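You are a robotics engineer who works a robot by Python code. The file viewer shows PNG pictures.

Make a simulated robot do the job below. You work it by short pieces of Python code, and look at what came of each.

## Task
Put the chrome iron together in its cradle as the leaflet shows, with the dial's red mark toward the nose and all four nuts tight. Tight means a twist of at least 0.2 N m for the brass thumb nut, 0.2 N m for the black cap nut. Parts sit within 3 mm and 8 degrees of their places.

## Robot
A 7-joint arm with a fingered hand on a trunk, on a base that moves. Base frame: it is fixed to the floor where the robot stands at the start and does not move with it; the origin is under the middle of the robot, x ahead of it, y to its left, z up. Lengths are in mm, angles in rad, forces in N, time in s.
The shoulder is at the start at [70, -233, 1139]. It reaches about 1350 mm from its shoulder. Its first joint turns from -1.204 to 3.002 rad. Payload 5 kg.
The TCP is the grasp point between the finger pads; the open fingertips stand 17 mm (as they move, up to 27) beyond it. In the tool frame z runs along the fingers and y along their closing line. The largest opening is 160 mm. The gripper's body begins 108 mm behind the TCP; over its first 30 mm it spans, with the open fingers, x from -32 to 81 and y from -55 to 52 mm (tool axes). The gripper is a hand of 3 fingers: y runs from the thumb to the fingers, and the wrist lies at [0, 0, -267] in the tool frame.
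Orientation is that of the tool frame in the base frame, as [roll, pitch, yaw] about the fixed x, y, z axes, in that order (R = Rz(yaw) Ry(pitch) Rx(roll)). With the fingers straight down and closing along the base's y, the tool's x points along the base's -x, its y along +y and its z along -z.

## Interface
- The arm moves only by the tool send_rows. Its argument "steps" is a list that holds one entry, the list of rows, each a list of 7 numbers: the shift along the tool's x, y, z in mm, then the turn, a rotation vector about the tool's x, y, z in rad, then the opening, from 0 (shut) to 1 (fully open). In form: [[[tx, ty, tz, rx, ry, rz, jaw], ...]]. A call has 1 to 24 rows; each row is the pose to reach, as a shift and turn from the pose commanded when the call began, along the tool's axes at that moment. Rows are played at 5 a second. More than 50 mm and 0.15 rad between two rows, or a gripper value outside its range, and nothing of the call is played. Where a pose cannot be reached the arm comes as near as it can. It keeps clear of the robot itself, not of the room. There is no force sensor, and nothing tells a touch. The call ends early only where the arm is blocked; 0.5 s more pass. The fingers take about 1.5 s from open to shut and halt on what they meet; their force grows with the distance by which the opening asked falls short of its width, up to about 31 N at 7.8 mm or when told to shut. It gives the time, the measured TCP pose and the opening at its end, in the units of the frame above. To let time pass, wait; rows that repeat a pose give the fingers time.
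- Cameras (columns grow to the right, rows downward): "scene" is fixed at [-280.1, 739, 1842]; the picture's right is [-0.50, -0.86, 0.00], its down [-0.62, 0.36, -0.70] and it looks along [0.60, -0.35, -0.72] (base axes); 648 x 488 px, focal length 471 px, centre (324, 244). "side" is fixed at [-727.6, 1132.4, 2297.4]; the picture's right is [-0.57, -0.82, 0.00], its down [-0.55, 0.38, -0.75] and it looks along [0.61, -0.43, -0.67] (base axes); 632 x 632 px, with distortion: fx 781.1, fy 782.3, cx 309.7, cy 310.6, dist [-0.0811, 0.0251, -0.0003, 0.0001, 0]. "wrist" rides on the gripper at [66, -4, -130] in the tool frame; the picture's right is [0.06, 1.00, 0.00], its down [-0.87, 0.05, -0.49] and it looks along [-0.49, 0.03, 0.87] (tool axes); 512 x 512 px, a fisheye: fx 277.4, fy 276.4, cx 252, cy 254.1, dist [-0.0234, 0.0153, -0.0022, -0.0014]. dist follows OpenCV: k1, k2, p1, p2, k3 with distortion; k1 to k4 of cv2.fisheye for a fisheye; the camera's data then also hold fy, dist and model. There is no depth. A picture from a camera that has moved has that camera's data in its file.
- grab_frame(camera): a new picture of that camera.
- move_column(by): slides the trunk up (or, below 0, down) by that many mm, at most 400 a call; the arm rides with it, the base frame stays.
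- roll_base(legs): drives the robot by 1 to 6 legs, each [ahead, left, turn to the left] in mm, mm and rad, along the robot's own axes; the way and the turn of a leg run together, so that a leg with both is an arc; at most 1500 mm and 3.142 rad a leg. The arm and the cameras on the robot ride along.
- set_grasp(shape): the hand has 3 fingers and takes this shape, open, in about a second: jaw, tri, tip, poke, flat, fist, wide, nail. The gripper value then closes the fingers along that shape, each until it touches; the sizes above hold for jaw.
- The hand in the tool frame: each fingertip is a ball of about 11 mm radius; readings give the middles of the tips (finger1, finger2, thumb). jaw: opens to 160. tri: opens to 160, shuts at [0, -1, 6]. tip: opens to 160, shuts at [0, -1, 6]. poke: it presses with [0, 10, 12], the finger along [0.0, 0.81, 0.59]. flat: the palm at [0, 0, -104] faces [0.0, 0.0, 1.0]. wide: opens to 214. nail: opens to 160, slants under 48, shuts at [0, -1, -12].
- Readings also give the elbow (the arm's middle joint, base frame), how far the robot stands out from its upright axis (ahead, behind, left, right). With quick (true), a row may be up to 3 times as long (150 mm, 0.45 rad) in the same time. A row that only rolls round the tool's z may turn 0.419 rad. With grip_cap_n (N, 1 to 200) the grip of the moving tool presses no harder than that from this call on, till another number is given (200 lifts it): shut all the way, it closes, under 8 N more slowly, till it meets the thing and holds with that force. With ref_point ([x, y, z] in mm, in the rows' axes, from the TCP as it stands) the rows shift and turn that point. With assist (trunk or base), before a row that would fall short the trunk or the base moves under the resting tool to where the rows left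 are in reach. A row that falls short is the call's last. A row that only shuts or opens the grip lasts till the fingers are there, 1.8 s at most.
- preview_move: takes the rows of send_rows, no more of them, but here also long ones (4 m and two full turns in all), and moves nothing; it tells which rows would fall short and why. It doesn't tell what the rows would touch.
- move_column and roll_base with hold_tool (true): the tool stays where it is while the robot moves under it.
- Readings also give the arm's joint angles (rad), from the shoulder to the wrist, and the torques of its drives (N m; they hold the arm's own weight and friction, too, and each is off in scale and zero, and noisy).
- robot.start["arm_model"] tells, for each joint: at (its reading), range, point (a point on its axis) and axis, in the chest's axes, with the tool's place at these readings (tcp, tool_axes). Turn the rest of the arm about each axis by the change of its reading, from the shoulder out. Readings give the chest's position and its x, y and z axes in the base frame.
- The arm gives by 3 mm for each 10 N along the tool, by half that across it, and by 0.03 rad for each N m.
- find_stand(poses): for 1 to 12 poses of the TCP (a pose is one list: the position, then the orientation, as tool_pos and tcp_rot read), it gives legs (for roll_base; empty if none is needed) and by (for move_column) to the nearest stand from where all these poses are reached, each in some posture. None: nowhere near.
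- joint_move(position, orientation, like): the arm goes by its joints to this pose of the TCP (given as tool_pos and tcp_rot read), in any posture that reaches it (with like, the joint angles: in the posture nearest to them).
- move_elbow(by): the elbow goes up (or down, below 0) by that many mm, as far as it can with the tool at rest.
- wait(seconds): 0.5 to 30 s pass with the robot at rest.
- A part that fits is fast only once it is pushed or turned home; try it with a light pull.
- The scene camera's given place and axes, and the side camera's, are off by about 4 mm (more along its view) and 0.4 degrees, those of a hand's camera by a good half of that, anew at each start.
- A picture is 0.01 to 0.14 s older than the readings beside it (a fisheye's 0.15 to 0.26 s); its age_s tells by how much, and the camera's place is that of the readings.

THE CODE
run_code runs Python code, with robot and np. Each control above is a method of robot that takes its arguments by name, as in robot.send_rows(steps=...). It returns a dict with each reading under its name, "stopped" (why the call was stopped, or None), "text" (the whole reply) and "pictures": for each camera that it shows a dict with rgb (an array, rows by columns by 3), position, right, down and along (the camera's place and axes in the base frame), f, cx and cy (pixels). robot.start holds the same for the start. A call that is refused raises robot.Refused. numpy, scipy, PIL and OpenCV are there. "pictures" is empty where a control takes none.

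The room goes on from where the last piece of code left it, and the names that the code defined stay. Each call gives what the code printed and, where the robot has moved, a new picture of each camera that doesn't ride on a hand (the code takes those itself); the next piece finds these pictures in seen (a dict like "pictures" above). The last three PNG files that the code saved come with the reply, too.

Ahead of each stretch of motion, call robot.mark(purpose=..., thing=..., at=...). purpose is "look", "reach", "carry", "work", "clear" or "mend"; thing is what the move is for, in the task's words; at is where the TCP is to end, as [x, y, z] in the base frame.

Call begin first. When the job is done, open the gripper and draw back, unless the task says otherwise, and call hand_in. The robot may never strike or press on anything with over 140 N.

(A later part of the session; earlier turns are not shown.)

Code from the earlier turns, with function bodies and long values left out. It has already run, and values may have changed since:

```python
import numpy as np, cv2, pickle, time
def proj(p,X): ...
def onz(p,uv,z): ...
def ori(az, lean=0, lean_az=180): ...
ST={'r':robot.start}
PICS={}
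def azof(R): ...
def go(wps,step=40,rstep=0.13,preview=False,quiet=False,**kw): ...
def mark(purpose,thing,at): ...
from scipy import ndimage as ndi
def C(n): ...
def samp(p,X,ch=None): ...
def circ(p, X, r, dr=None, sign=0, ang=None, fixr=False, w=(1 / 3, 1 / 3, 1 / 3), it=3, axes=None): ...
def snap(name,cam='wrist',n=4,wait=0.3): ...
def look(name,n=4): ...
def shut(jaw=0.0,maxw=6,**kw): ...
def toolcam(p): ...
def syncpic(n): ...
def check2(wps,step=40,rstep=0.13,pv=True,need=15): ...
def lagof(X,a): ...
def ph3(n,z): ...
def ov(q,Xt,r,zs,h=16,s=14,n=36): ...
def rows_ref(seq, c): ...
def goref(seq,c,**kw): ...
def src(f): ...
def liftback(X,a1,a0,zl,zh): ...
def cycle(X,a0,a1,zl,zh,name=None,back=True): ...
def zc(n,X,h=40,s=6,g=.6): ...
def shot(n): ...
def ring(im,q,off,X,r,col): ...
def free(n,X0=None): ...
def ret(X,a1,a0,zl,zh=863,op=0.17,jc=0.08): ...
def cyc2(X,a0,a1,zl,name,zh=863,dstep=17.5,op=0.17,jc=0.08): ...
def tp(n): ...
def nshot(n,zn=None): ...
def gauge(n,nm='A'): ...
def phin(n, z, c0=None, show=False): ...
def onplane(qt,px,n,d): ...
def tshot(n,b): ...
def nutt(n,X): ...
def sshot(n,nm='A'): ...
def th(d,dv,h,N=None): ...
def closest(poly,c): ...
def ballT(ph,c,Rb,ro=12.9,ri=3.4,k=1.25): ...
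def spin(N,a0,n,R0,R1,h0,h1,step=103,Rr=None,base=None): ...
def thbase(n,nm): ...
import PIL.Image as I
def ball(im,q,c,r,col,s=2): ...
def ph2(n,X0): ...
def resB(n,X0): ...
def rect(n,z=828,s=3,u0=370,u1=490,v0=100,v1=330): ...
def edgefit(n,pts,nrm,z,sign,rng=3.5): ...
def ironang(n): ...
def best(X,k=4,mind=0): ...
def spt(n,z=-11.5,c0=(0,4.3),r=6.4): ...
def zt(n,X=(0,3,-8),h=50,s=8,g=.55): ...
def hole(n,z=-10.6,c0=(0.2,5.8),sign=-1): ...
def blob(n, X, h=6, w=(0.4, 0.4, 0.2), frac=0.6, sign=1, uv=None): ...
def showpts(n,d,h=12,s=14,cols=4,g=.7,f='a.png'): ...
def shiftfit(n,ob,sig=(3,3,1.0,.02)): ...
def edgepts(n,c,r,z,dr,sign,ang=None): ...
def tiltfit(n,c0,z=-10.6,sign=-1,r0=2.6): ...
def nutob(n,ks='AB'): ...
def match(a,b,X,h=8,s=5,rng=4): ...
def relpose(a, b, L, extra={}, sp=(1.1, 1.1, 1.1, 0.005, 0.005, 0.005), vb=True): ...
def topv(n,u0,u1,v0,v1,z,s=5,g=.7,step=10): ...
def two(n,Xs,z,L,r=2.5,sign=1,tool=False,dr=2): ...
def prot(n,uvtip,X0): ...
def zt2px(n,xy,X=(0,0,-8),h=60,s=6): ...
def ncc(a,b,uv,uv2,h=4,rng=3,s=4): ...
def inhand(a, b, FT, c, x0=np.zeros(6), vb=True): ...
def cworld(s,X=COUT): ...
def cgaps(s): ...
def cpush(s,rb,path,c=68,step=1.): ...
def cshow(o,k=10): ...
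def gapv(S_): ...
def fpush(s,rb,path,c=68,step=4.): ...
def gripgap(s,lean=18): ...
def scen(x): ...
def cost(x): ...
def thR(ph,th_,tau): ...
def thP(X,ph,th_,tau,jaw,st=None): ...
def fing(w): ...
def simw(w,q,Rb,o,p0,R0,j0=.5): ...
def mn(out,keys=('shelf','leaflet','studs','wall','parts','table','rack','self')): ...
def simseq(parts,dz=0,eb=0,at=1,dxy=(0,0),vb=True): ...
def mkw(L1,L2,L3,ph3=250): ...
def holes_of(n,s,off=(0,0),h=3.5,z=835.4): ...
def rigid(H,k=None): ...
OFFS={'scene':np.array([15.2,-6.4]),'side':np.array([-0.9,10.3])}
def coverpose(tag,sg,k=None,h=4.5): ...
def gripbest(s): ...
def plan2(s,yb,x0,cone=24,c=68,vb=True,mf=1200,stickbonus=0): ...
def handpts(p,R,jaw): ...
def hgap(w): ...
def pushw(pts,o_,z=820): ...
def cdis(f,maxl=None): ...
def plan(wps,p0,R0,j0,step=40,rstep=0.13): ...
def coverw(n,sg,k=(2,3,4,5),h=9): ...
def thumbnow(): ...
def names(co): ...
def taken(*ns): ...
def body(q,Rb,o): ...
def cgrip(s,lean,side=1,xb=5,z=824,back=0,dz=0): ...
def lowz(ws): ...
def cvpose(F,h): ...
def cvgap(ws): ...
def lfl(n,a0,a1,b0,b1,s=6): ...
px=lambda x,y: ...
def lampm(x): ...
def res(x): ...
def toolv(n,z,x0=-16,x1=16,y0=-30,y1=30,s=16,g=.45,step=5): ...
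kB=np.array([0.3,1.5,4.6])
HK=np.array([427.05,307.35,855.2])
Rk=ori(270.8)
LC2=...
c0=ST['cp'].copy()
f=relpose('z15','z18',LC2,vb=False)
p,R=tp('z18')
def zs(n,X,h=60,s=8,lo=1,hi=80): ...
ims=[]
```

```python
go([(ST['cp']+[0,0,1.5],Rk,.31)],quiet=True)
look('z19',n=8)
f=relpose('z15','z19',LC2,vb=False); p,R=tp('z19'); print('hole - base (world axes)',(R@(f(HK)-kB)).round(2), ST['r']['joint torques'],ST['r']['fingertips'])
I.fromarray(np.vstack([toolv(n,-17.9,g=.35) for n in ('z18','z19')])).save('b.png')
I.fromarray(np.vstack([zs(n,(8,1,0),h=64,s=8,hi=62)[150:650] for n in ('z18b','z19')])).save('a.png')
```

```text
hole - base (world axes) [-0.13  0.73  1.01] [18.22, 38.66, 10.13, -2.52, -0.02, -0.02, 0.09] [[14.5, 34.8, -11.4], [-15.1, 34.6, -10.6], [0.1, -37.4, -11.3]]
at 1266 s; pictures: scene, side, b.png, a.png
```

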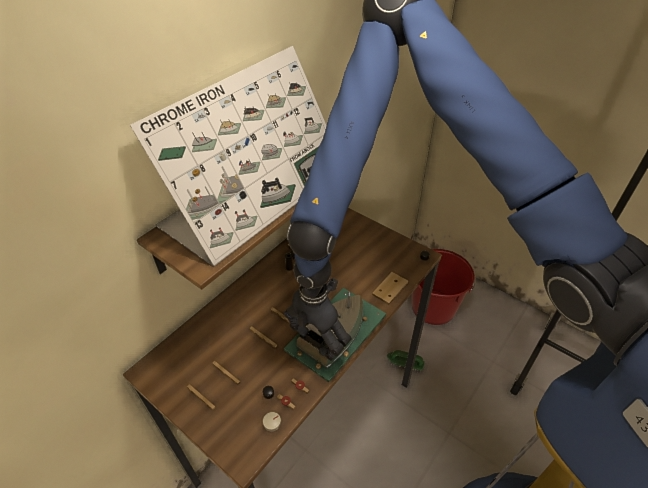

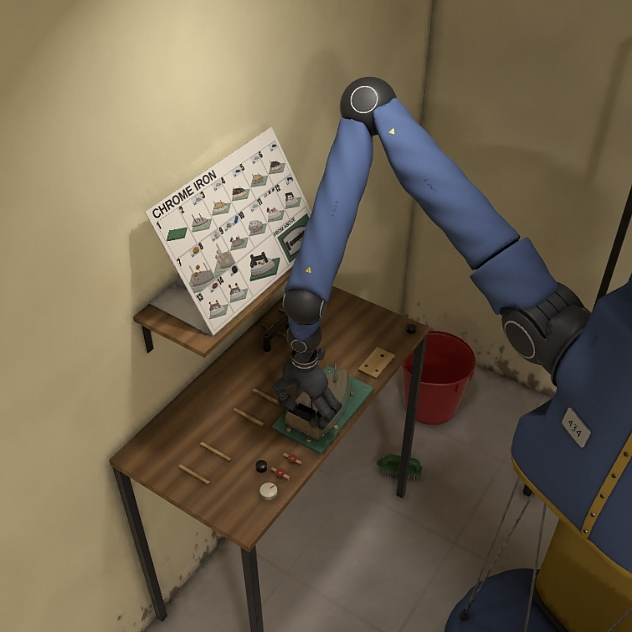

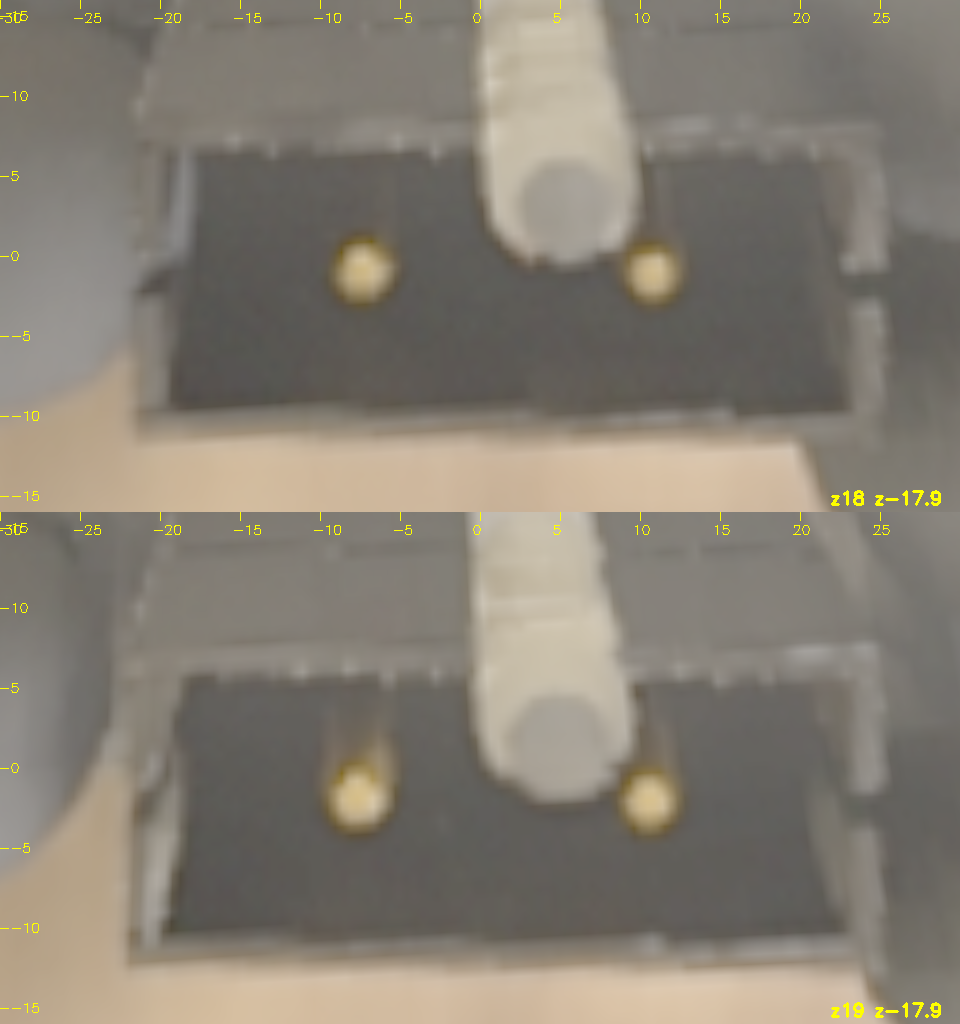

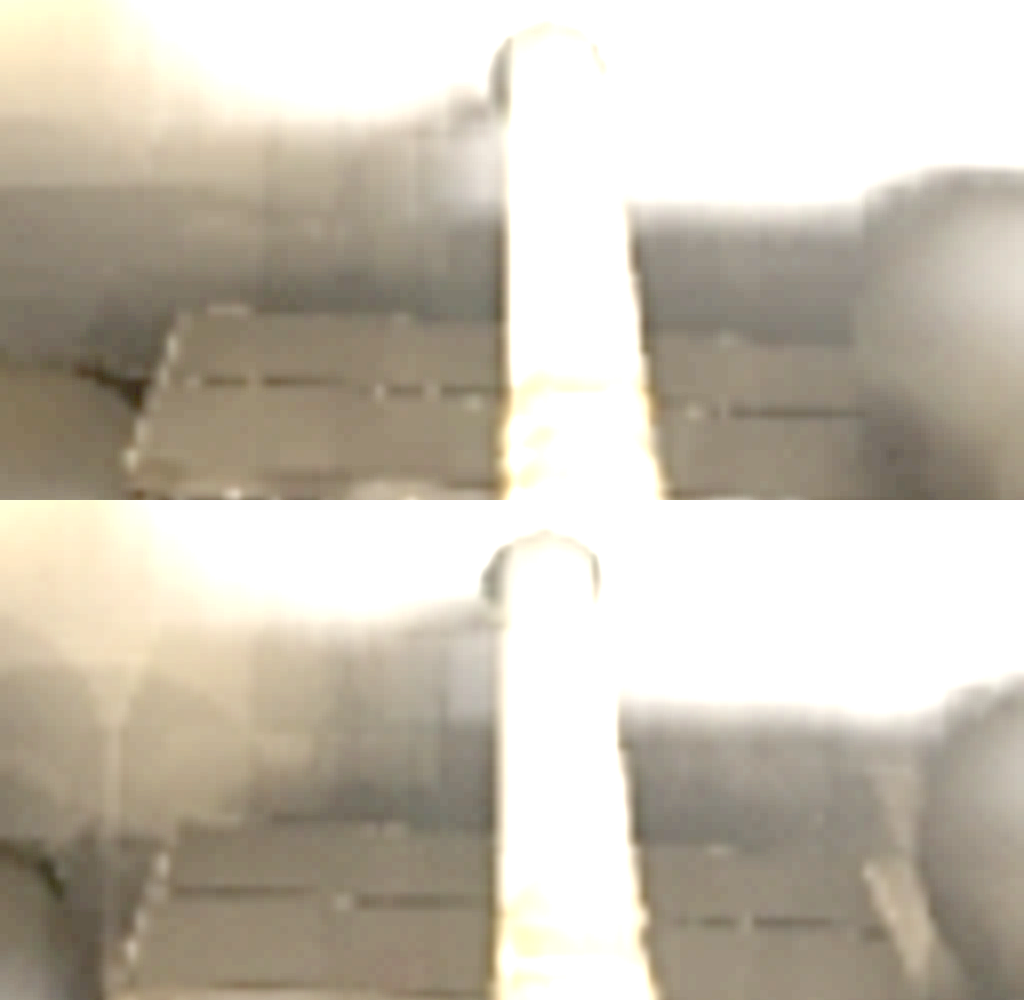

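```python
def band(n,axis,a0,a1,b0,b1,z=799.5):
    t=np.arange(a0,a1,.1); s_=np.arange(b0,b1,1.)
    T_,S_=np.meshgrid(t,s_); X=np.dstack([T_,S_,T_*0+z]) if axis==0 else np.dstack([S_,T_,T_*0+z])
    v=samp(C(n),X).mean((0,2)); g=ndi.gaussian_filter1d(v,3,order=1); i1,i2=g.argmax(),g.argmin(); c=C(n)['position']
    e=sorted([t[i1],t[i2]],key=lambda x:abs(x-c[axis])); th_=(c[2]-z)*(1-(e[0]-c[axis])/(e[1]-c[axis]))
    print(n,'edges',np.round(e,2),'thickness %.2f'%th_,np.round(v[::12]).astype(int))
band('h1',0,408,438,-28,10); band('w0',0,408,438,-30,-5); band('v0',1,-48,-18,380,420); band('z6',1,48,72,380,420); band('z10',1,48,72,380,420); band('y0',0,410,440,-25,20); band('z1',1,-44,-24,380,420)
I.fromarray(np.hstack([topv('h1',400,445,-40,20,799.5,s=10,step=5)[:600],topv('v0',370,430,-55,5,799.5,s=10,step=5)[:600]])).save('a.png')
```

```text
h1 edges [425.8 419.3] thickness 8.51 [135 138 141 143 145 147 149 151 155 137  47  30  27  22  19  46  66  81  89  94  95  95  95  96  96]
w0 edges [427.7 422.2] thickness 8.28 [134 137 140 143 146 149 152 154 156 158 163 157  87  33  32  28  36  68  79  83  87  92  94  94  95]
v0 edges [-35.3 -28.4] thickness 8.47 [ 82  81  81  81  80  80  78  76  75  75  69  51  44  47  47  49  78 124 140 140 141 143 146 149 149]
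z6 edges [60.4 48.4] thickness 25.55 [ 68  76  80  85  88  91  93  94  96 101  92  63  58  57  58  61  63  65  68  70]
z10 edges [61.6 48.8] thickness 27.93 [ 73  88  94  98 102 105 108 110 111 114 120 109  65  58  64  72  77  81  84  86]
y0 edges [430.1 423.8] thickness 14.09 [66 68 70 72 74 76 77 78 80 81 83 71 43 29 25 22 23 28 32 34 35 36 38 41 42]
z1 edges [-39.2 -33.7] thickness 19.57 [37 35 34 30 23 17 16 26 32 69 77 76 75 74 72 70 69]
at 1266 s; pictures: a.png
```

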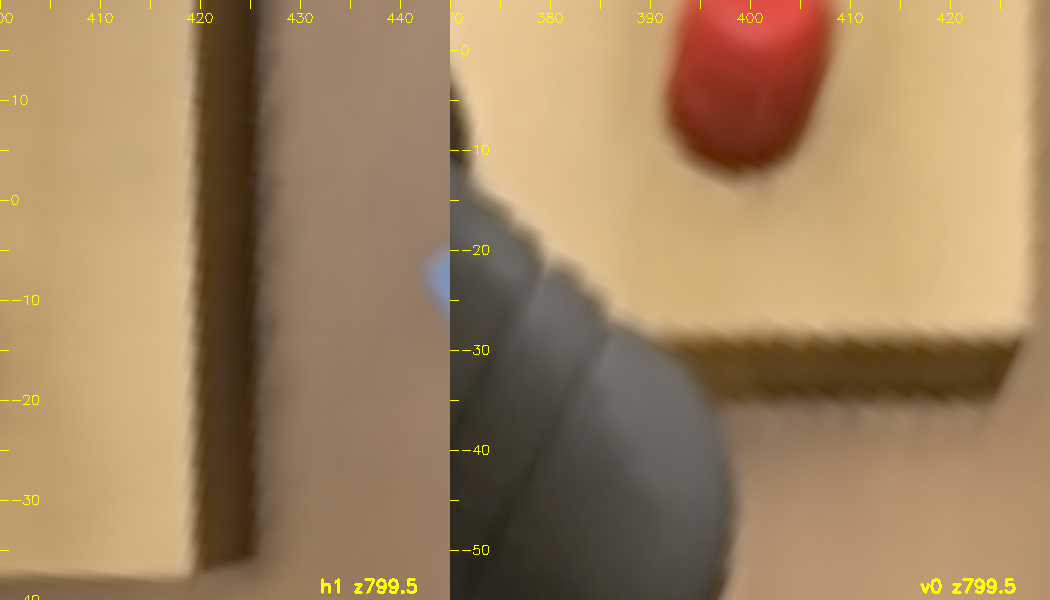

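```python
mark('work','black socket',ST['cp']-[0,0,1])
go([(ST['cp']+[0,0,1.5],Rk,.31)],quiet=True)
go([(ST['cp'],Rk,.2)],quiet=True,grip_cap_n=200)
go([(ST['cp']+[0,0,-6],Rk,.2,3)],quiet=True)
look('z20',n=6)
def pinz(n):
    f=relpose('z15',n,LC2,vb=False); qt=toolcam(PICS[n]); c=qt['position']
    U_=[blob(n,[0,0,0],h=5,uv=np.ravel(proj(qt,np.array([-1,y,-17.9])))) for y in (-7.4,10.7)]; X=np.array([np.ravel(onz(qt,u,-17.9)) for u in U_])
    d=np.linalg.norm(X[0]-X[1]); h=f(HK); print(n,'pins',X.mean(0).round(2),'spacing %.2f'%d,'hole centre in tool',h.round(2),ST['r']['joint torques'] if n==list(PICS)[-1] else ''); return X.mean(0),h
for n in ('z16','z17','z18','z19','z20'):
    m,h=pinz(n); c=toolcam(PICS[n])['position']; Y=c+(m-c)*(h[2]-24-c[2])/(m[2]-c[2]); print('    pins at 24 above the cover, relative to hole centre',(Y-h).round(2))
```

```text
z16 pins [  0.81   2.   -17.9 ] spacing 17.47 hole centre in tool [-1.51  1.02 19.7 ] 
    pins at 24 above the cover, relative to hole centre [ -5.75   1.6  -24.  ]
z17 pins [  0.71   1.93 -17.9 ] spacing 17.46 hole centre in tool [0.72 1.88 9.59] 
    pins at 24 above the cover, relative to hole centre [ -2.08   0.2  -24.  ]
z18 pins [ -0.8    1.84 -17.9 ] spacing 18.06 hole centre in tool [-0.03  1.97  4.79] 
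    pins at 24 above the cover, relative to hole centre [  0.02  -0.19 -24.  ]
z19 pins [ -1.87   1.67 -17.9 ] spacing 18.04 hole centre in tool [-0.43  1.62  3.59] 
    pins at 24 above the cover, relative to hole centre [  0.11  -0.05 -24.  ]
z20 pins [ -2.93   2.38 -17.9 ] spacing 18.15 hole centre in tool [-0.82  1.72  2.11] [15.46, 35.39, 7.43, -1.51, -0.33, -0.01, 0.26]
    pins at 24 above the cover, relative to hole centre [  0.39   0.46 -24.  ]
at 1269 s; pictures: scene, side
```

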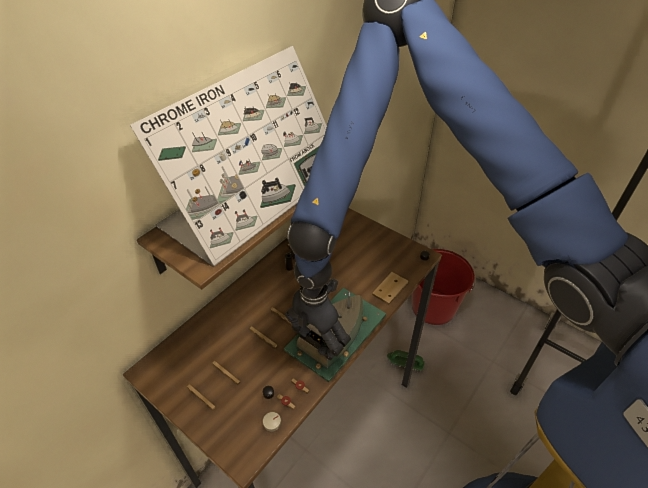

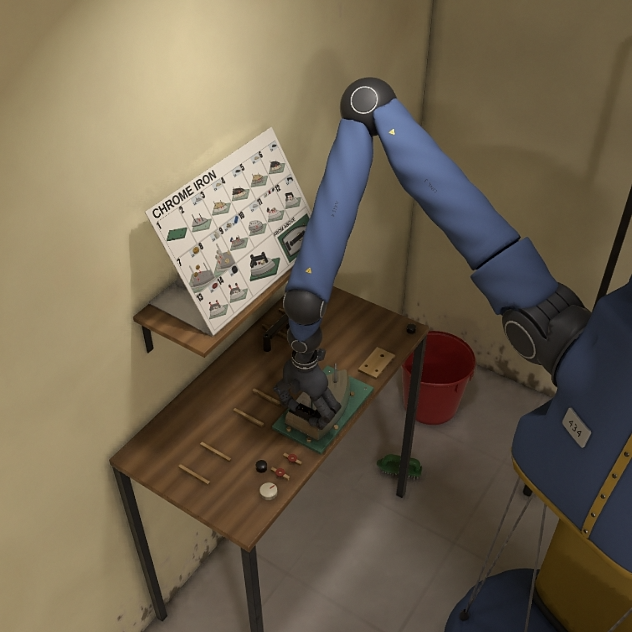

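```python
mark('clear','black socket',[428,320,900])
go([(ST['cp']+[0,0,4],Rk,.2)],quiet=True)
go([(ST['cp'],Rk,.315)],quiet=True)
c0=ST['cp'].copy()
for n in ('z15','z16'):
    d_=circ(C(n),[397,495,814],19,dr=4,sign=-1,it=5,ang=np.arange(0,181,7.5)); print(n,np.round(d_[0],1),round(d_[1],2))
I.fromarray(np.hstack([topv(n,370,425,468,523,814,s=9,step=5,g=1) for n in ('z15','z16','v8')])).save('b.png')
w=[(c0+[0,2,42],Rk,.33,16),(np.r_[420,380,900],ori(268),.32),(np.r_[398,485,870],ori(265),.31),(np.r_[398,495,838],ori(265),.3,20)]
if check2(w+[(np.r_[398,495,800],ori(265),.3)],pv=False):
    mark('reach','dial',[398,495,802])
    go(w)
    look('z21')
    I.fromarray(PICS['z21']['rgb']).resize((1024,1024)).save('a.png')
    I.fromarray(np.hstack([topv('z21',370,425,468,523,z,s=11,step=5,g=1) for z in (799.5,814)])).save('c.png')
```

```text
z15 [397.5 499.5 814. ] 19.49
z16 [397.3 498.4 814. ] 19.69
sim q [-0.8   2.29  0.11  2.12 -0.65  0.05  0.6 ] elb [ 472.  243. 1497.] err 0.0 {'table': 88, 'shelf': 83, 'studs': 40, 'leaflet': 84} margin 0.19 j4
t 1273.4 p [396.5  493.51 838.8 ] az 265.12 z [0.005, -0.008, -1.0] open 48.7 stop None
   q [-0.716, 2.29, 0.11, 2.157, -0.705, 0.082, 0.609] elb [ 459.  225. 1527.] chest z 1268.2 tq [34.51, 24.34, 10.88, -3.42, 0.02, -0.17, 0.11]
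   meas-cmd [-1.5  -1.49  0.8 ] [-0.48 -0.28  0.12]
at 1274 s; pictures: scene, side, b.png, a.png, c.png
```

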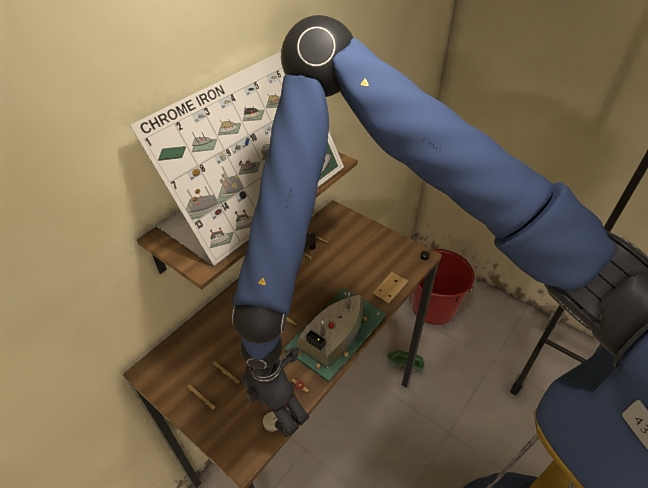

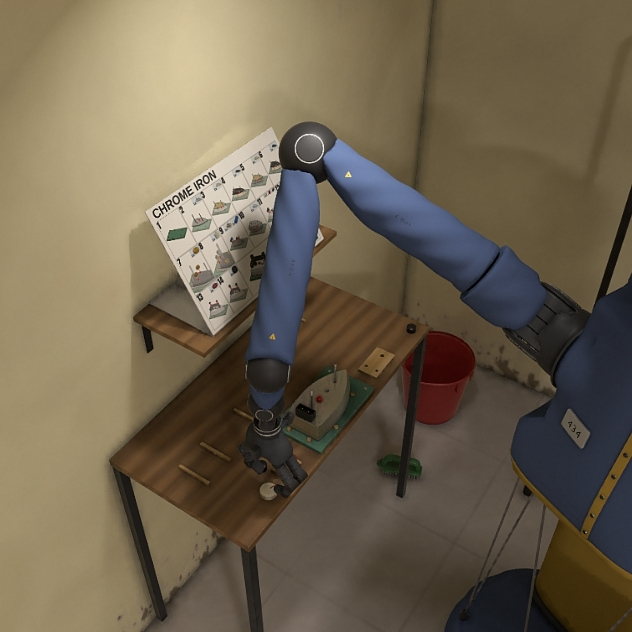

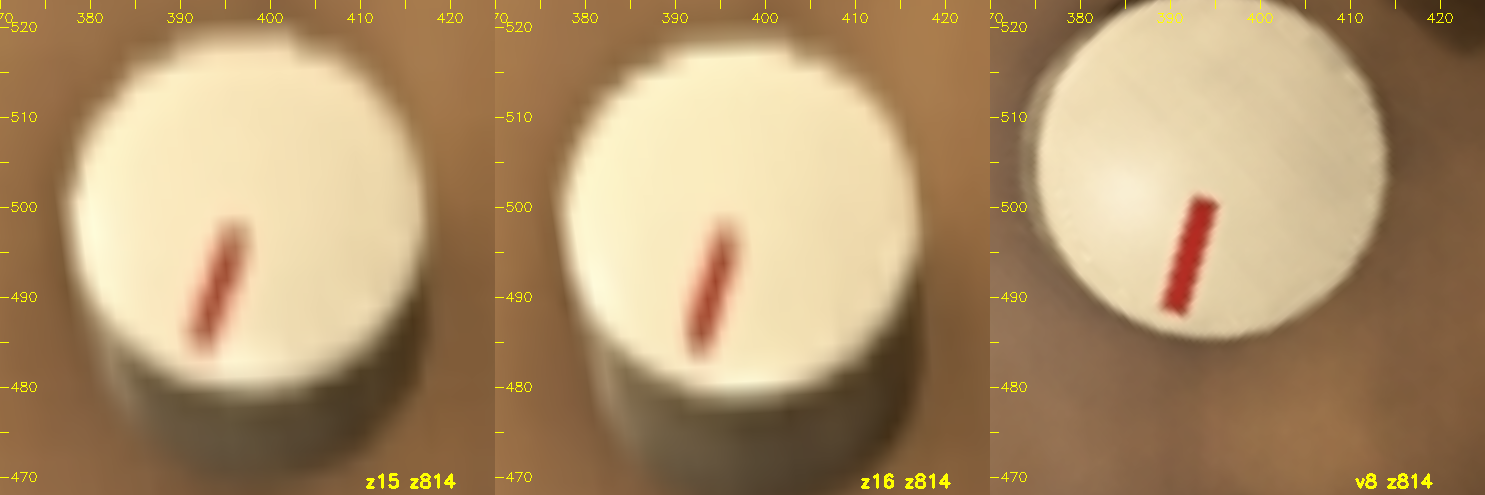

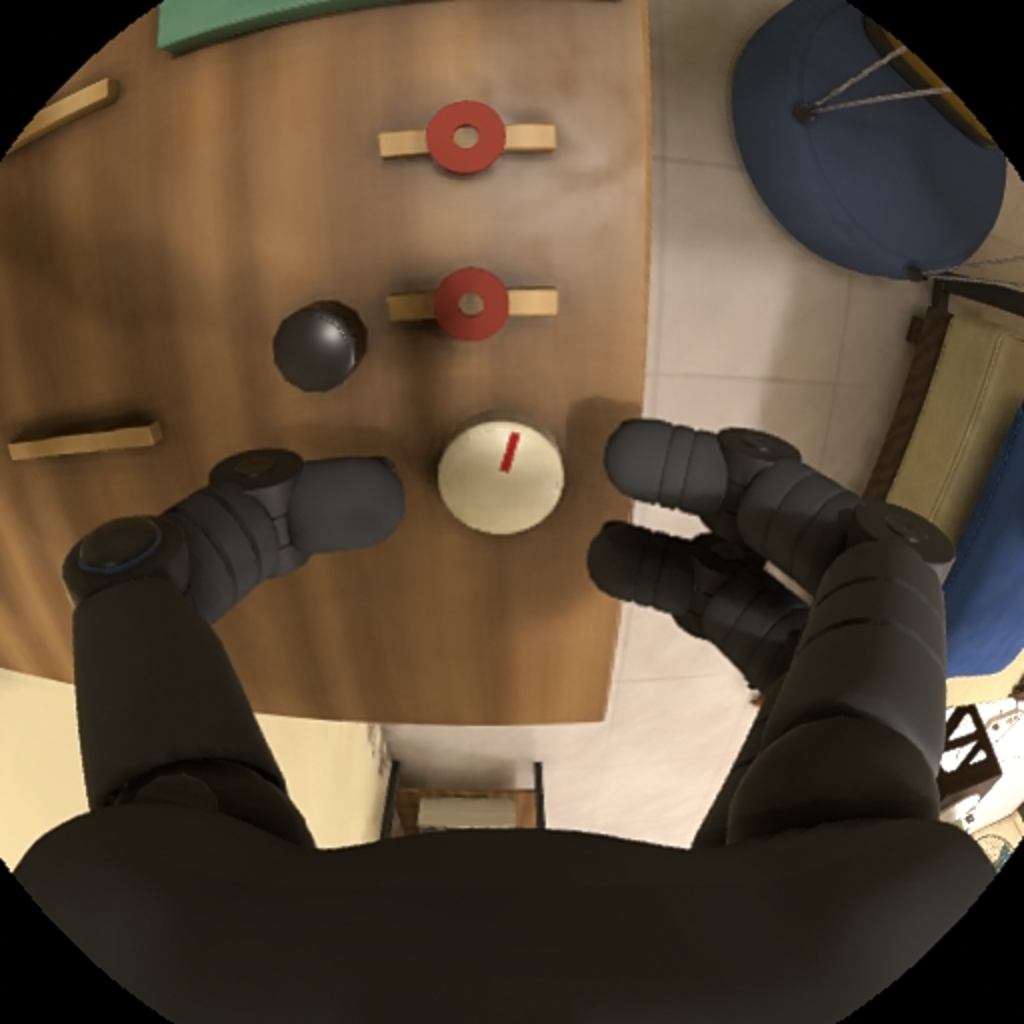

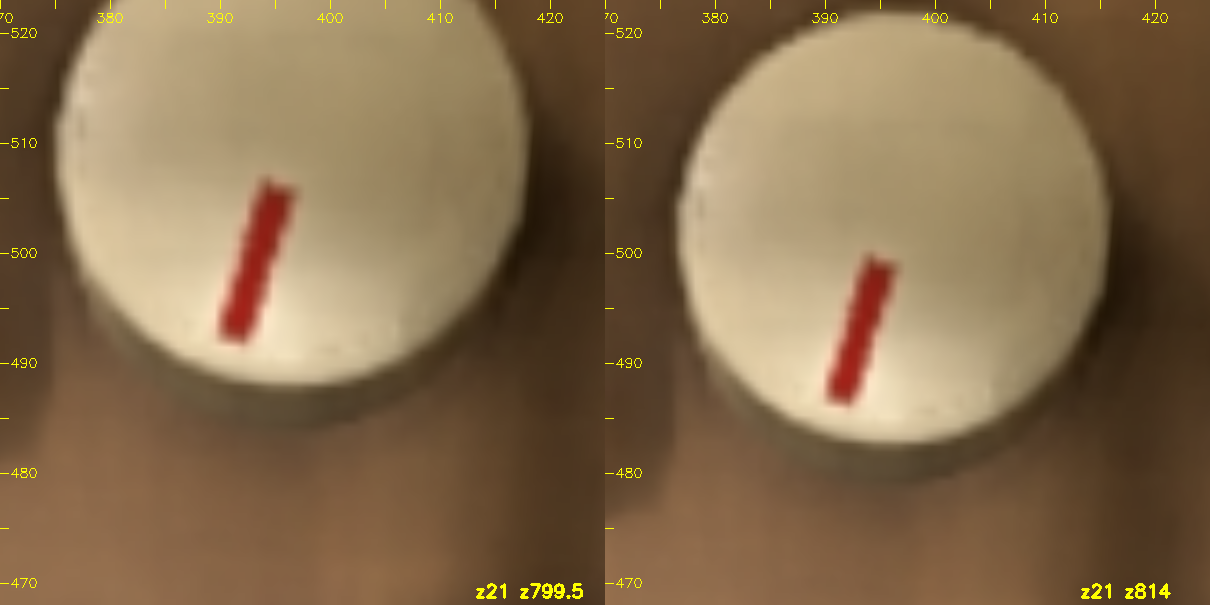

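```python
syncpic('z21'); DL=np.array([396.2,504.6,799.5]); Rd=ori(259); t_=DL-Rd@[0,.6,0]
go([(np.r_[t_[:2],820],Rd,.305,12),(np.r_[t_[:2],806],Rd,.302,7),(np.r_[t_[:2],801.3],Rd,.3,3)],quiet=True)
look('z22'); print(ST['r']['fingertips'])
LD=[(399.5,387.6,807,13),(393.4,430.5,807,13),(451,458,812,16),(524,485,805,8),(349,642,799,10),(396,504,809.5,24),(375,431,805,5),(418,431,805,5)]
f=relpose('z21','z22',LD); print(f(DL).round(2))
I.fromarray(zt('z22',h=80,s=6,g=.6)).save('a.png')
```

```text
[[15.2, 33.3, -11.1], [-14.6, 34.4, -10.6], [-0.5, -35.8, -13.5]]
dp [-0.75 -1.01  1.6 ] [ 0.06 -0.29 -0.12] res [[0.1, 0.5], [-0.7, -0.2], [-0.0, -0.3], [-0.0, 0.2], [-0.0, -0.1], [0.5, 0.1], [2.3, 4.7], [-9.5, -2.1]] [0.96, 0.98, 0.92, 0.94, 0.99, 0.9, 0.89, 0.98]
[0.5  2.17 2.49]
at 1276 s; pictures: scene, side, a.png
```

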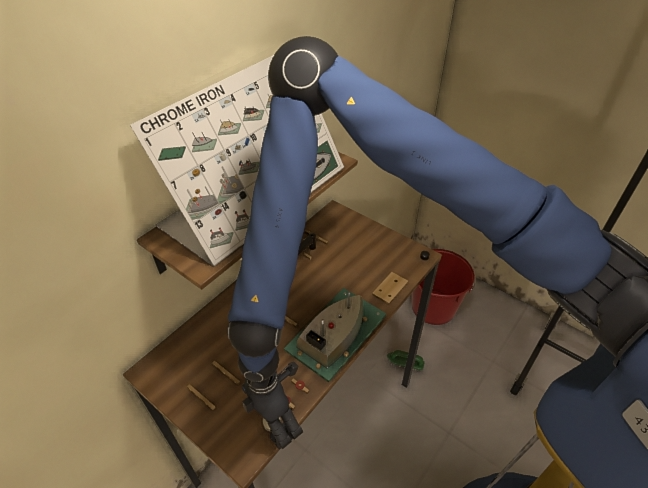

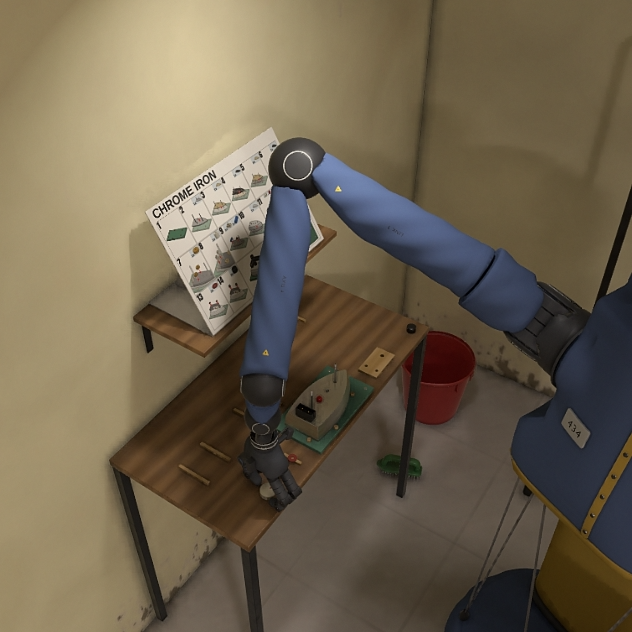

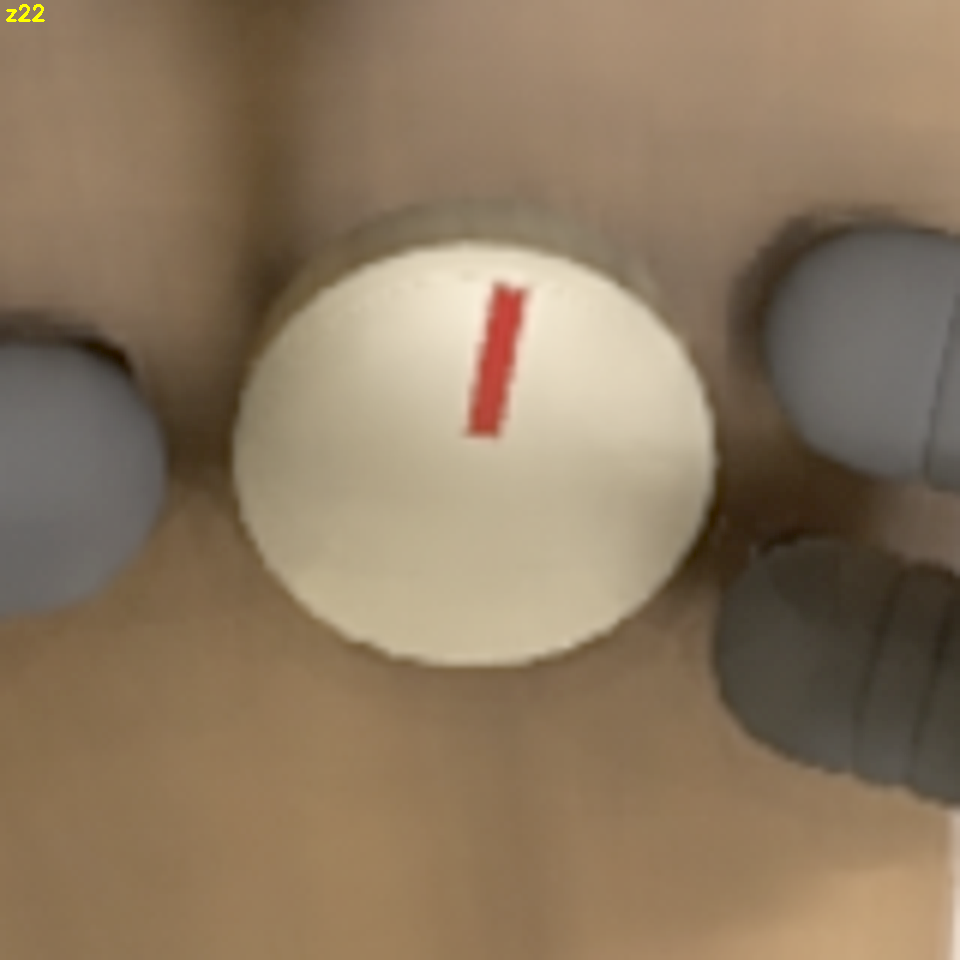

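```python
shut(0.1,grip_cap_n=6)
look('z23')
mark('carry','dial',[428.3,209.5,858])
go([(ST['cp']+[0,0,24],ST['cR'],.1,8)])
look('z24'); print(ST['r']['fingertips'])
I.fromarray(np.hstack([zt(n,h=64,s=6,g=.6) for n in ('z23','z24')])).save('a.png')
for n in ('z22','z23','z24'):
    d_=circ(toolcam(PICS[n]),[0,1,-7.3],20,dr=2.5,sign=-1,it=6); print(n,np.round(d_[0],2),round(d_[1],2),round(d_[2],2))
```

```text
shut [32.7, 32.1, 32.1] [[15.1, 27.0, -11.9], [-15.3, 25.6, -12.0], [0.1, -26.9, -12.8]] tq [35.87, 22.73, 10.83, -3.02, -0.08, 0.02, 0.17]
t 1279.4 p [398.47 506.05 825.8 ] az 259.04 z [-0.004, 0.005, -1.0] open 31.8 stop None
   q [-0.759, 2.288, 0.133, 2.131, -0.686, 0.075, 0.71] elb [ 464.  233. 1512.] chest z 1268.5 tq [35.37, 23.45, 11.2, -2.95, -0.05, -0.07, 0.14]
   meas-cmd [1.68 1.57 0.5 ] [0.28 0.21 0.04]
[[15.1, 27.0, -11.9], [-15.3, 25.6, -12.0], [0.1, -26.9, -12.8]]
z22 [ 0.56  1.98 -7.3 ] 20.13 0.05
z23 [ 0.37  2.03 -7.3 ] 20.17 0.07
z24 [ 0.5   1.91 -7.3 ] 20.22 0.07
at 1280 s; pictures: scene, side, a.png
```

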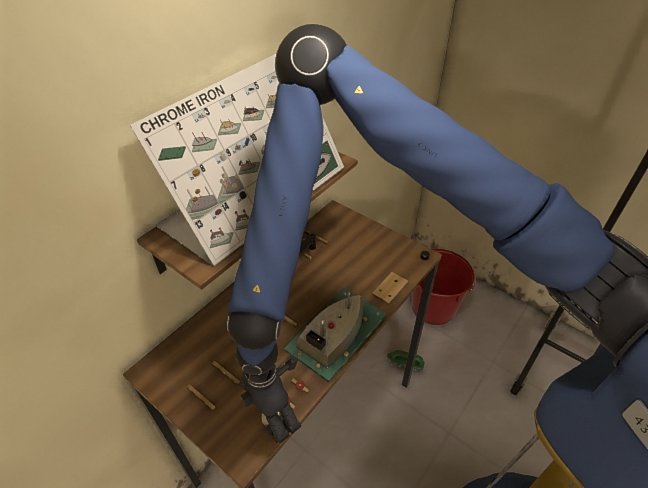

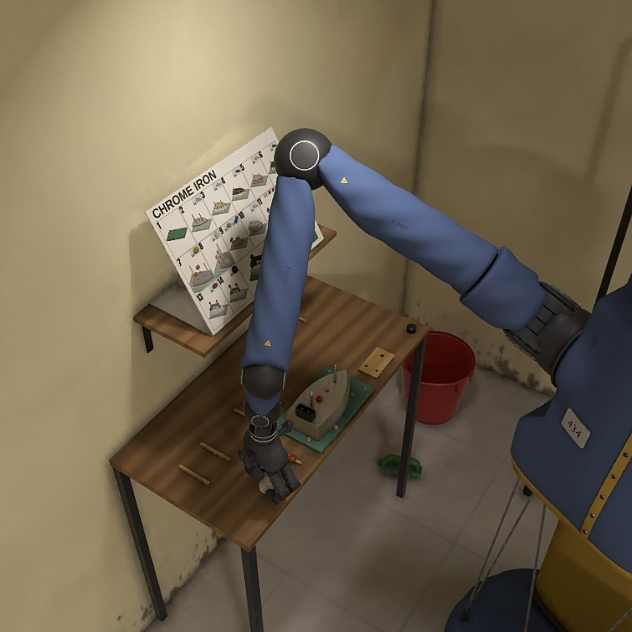

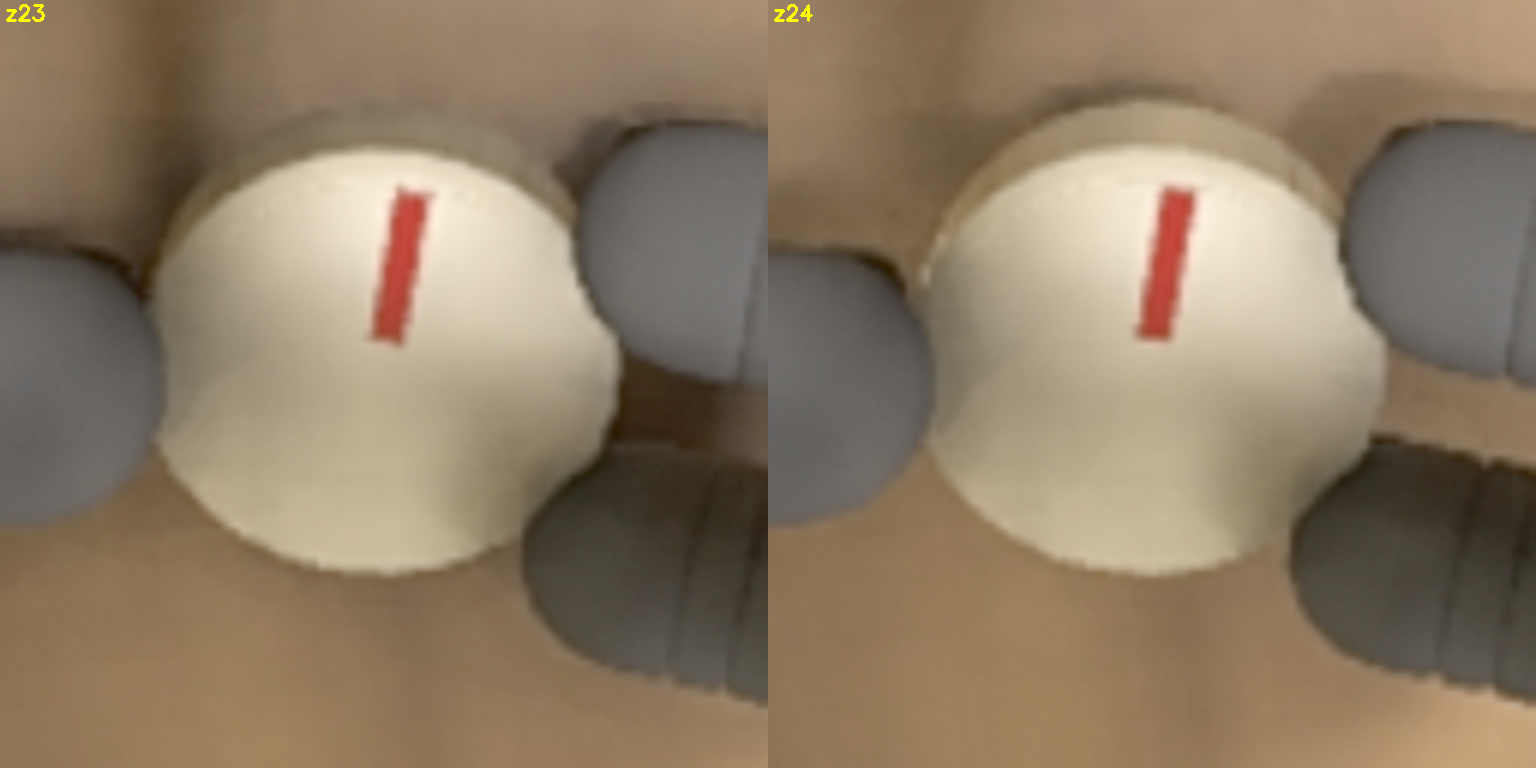

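```python
def markdir(n,c0=(0.5,1.9),z=-7.3,tool=True):
    q=toolcam(PICS[n]) if tool else C(n); g=np.arange(-19,19,.2); A_,B_=np.meshgrid(g,g); v=samp(q,np.dstack([c0[0]+A_,c0[1]+B_,A_*0+z])); red=np.clip((v[...,0]-v[...,1])/(v[...,0]+10)-.3,0,None)*(np.hypot(A_,B_)<18)
    m=np.array([(red*A_).sum(),(red*B_).sum()])/red.sum(); cov=np.cov(np.c_[A_.ravel(),B_.ravel()].T,aweights=red.ravel()); e=np.linalg.eigh(cov)[1][:,1]; e*=np.sign(e@m)
    return np.degrees(np.arctan2(m[1],m[0])),np.degrees(np.arctan2(e[1],e[0])),np.linalg.norm(m)
print(markdir('z24'))
ma=np.mean(markdir('z24')[:2]); Rd=ori(270.6+ma); print(azof(Rd), np.degrees(np.arctan2(*(Rd@[np.cos(np.radians(ma)),np.sin(np.radians(ma)),0])[1::-1]))%360)
dB=np.array([0.5,1.9,2.5]); HS=np.array([428.3,209.8,855.3]); syncpic('z24')
w=[(np.r_[404,450,890],ori(263),.1),(np.r_[418,350,944],ori(269),.1),(np.r_[427,250,946],Rd,.1),(HS+[0,0,86]-Rd@dB,Rd,.1)]
if check2(w+[(HS-Rd@dB,Rd,.1)],pv=False):
    go(w,step=28)
    look('z25')
    I.fromarray(PICS['z25']['rgb']).resize((1024,1024)).save('a.png')
    I.fromarray(np.hstack([topv('z25',416,440,198,222,z,s=24,step=4,g=.8)[:570,:570] for z in (855.3,862)])).save('b.png')
    d_=circ(toolcam(PICS['z25']),[0,1,-7.3],20,dr=2.5,sign=0,it=6); print(np.round(d_[0],2),round(d_[1],2),round(d_[2],2),markdir('z25'))
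```

```text
(np.float64(6.2596532555858495), np.float64(5.238643544285778), np.float64(10.174772930416056))
276.3491483999358 270.6
sim q [ 0.1   2.16 -0.86  2.35 -0.67 -0.01 -0.04] elb [ 412.  -54. 1552.] err 0.0 {'shelf': 81, 'studs': 30, 'leaflet': 83} margin 0.12 j4
t 1283.5 p [429.23 209.56 944.3 ] az 276.23 z [-0.0, -0.005, -1.0] open 31.7 stop None
   q [0.18, 2.313, -0.812, 2.395, -0.698, 0.15, -0.014] elb [ 346.  -70. 1625.] chest z 1266.5 tq [7.4, 36.67, 9.24, -4.69, -0.09, 0.04, 0.23]
   meas-cmd [-0.9  -0.95  0.5 ] [-0.29  0.   -0.12]
[ 0.46  1.82 -7.3 ] 20.17 0.09 (np.float64(5.94735587070766), np.float64(5.161379698242327), np.float64(9.909721166603925))
at 1284 s; pictures: scene, side, a.png, b.png
```

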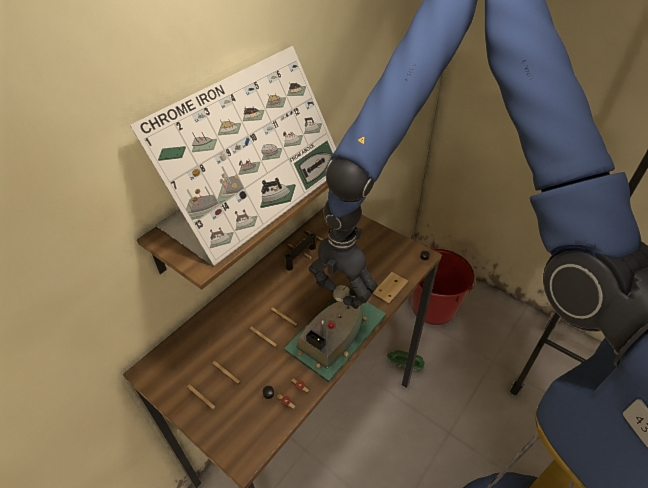

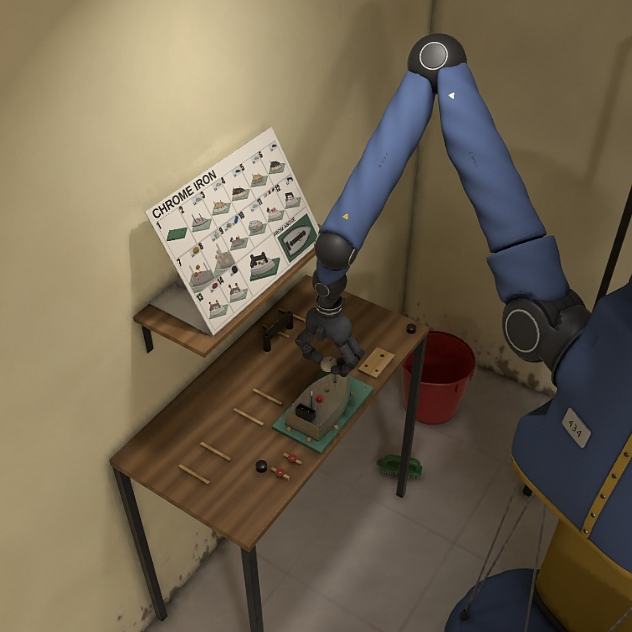

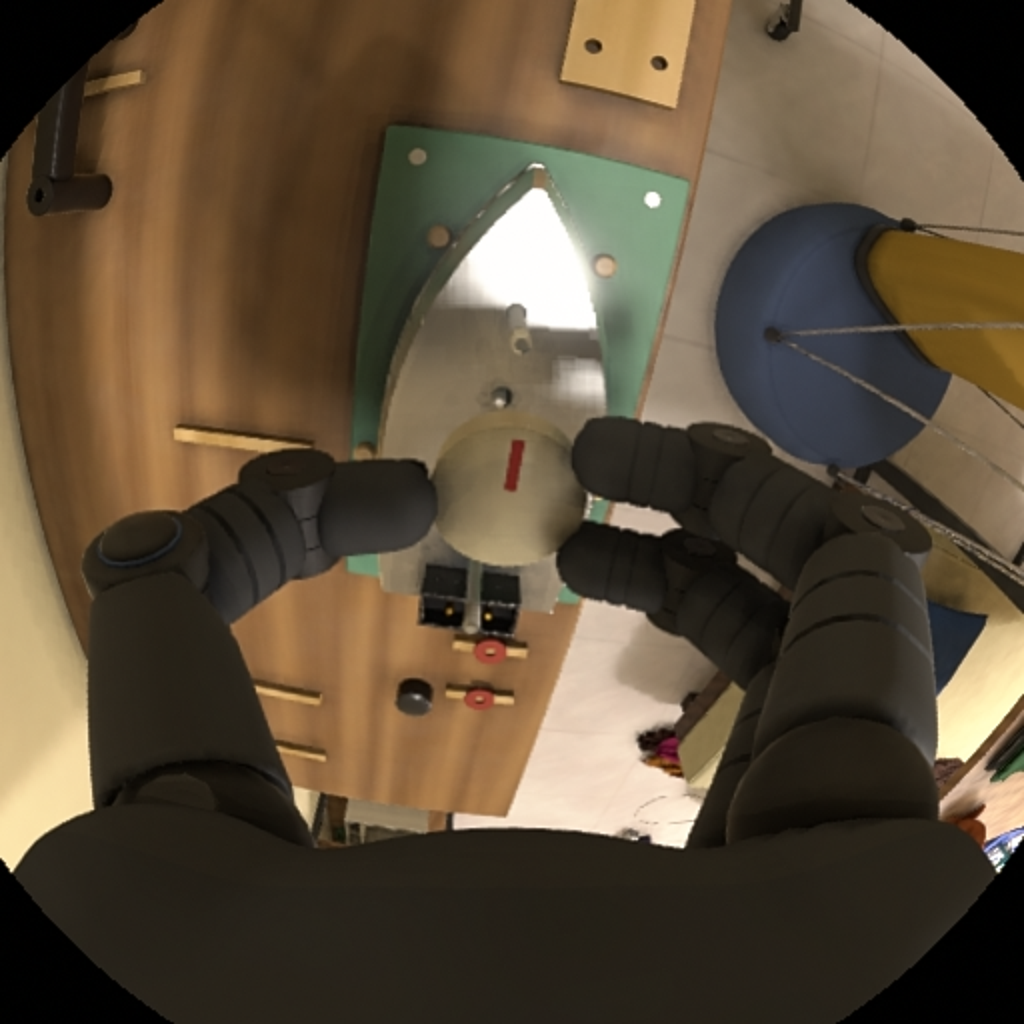

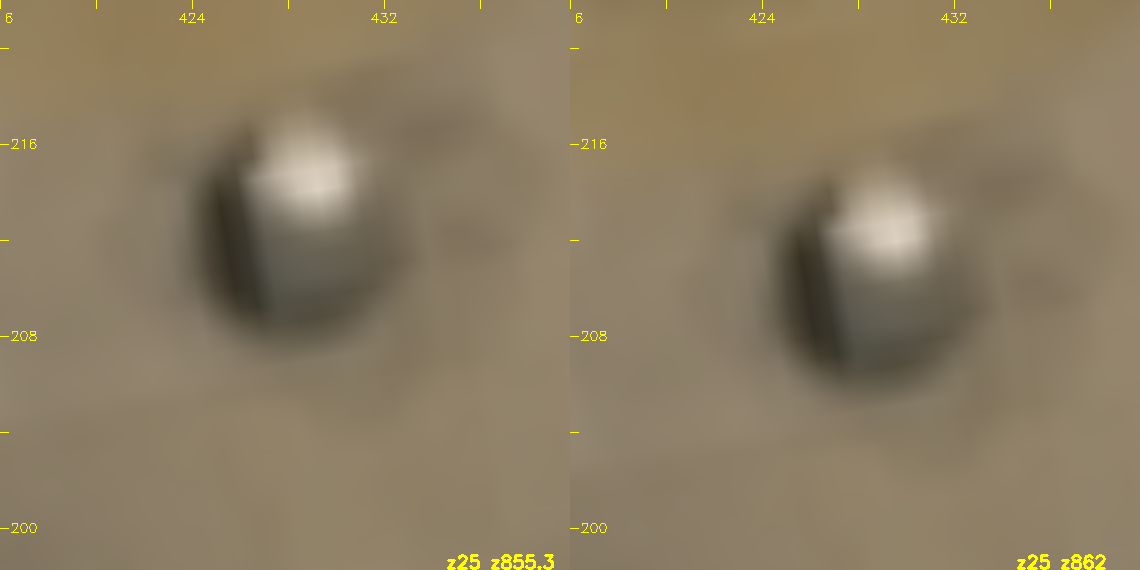

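```python
dB=np.array([0.46,1.85,2.5]); HS=np.array([429.0,212.5,862]); syncpic('z25')
go([(HS+[0,0,20]-Rd@dB,Rd,.1,22),(HS+[0,0,4.5]-Rd@dB,Rd,.1,8)],quiet=True)
look('z26')
LC3=[(388.9,151.6,815,7),(465.3,152,814.4,7),(372.2,114,810,6),(482,113.7,810,6),(357,99,810,6),(499,99,810,6),(524,273,805,7),(614,273,805,8),(451,458,812,16),(393.4,430.5,807,12),(381,41.6,807.7,7),(413,41.6,807.7,7),(524,485,805,10),(614,485,805,10),(428.8,112,857,8),(675,127,849,12)]
f=relpose('z25','z26',LC3); p,R=tp('z26'); print('tip - base (world axes)',(R@(f(HS)-dB)).round(2))
d_=circ(toolcam(PICS['z26']),[0,1,-7.3],20,dr=2.5,sign=0,it=6); print(np.round(d_[0],2),round(d_[1],2),round(d_[2],2),markdir('z26'))
I.fromarray(PICS['z26']['rgb']).resize((1024,1024)).save('a.png')
```

```text
dp [ 0.85 -0.31  0.22] [-0.02 -0.12 -0.11] res [[-0.3, 0.1], [-0.1, -0.1], [-0.4, -0.1], [-0.0, 0.6], [0.7, 0.6], [-0.4, -0.0], [0.3, -0.1], [0.3, 0.1], [-0.2, -0.0], [-0.4, -0.2], [3.0, -4.7]] [0.97, 0.87, 0.98, 0.93, 0.72, 0.91, 0.97, 0.96, 0.75, 0.96, 0.84]
tip - base (world axes) [-1.02  0.06 -4.41]
[ 0.17  1.75 -7.3 ] 19.98 0.13 (np.float64(5.89036000933483), np.float64(4.847560864374632), np.float64(9.432208142071017))
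at 1286 s; pictures: scene, side, a.png
```

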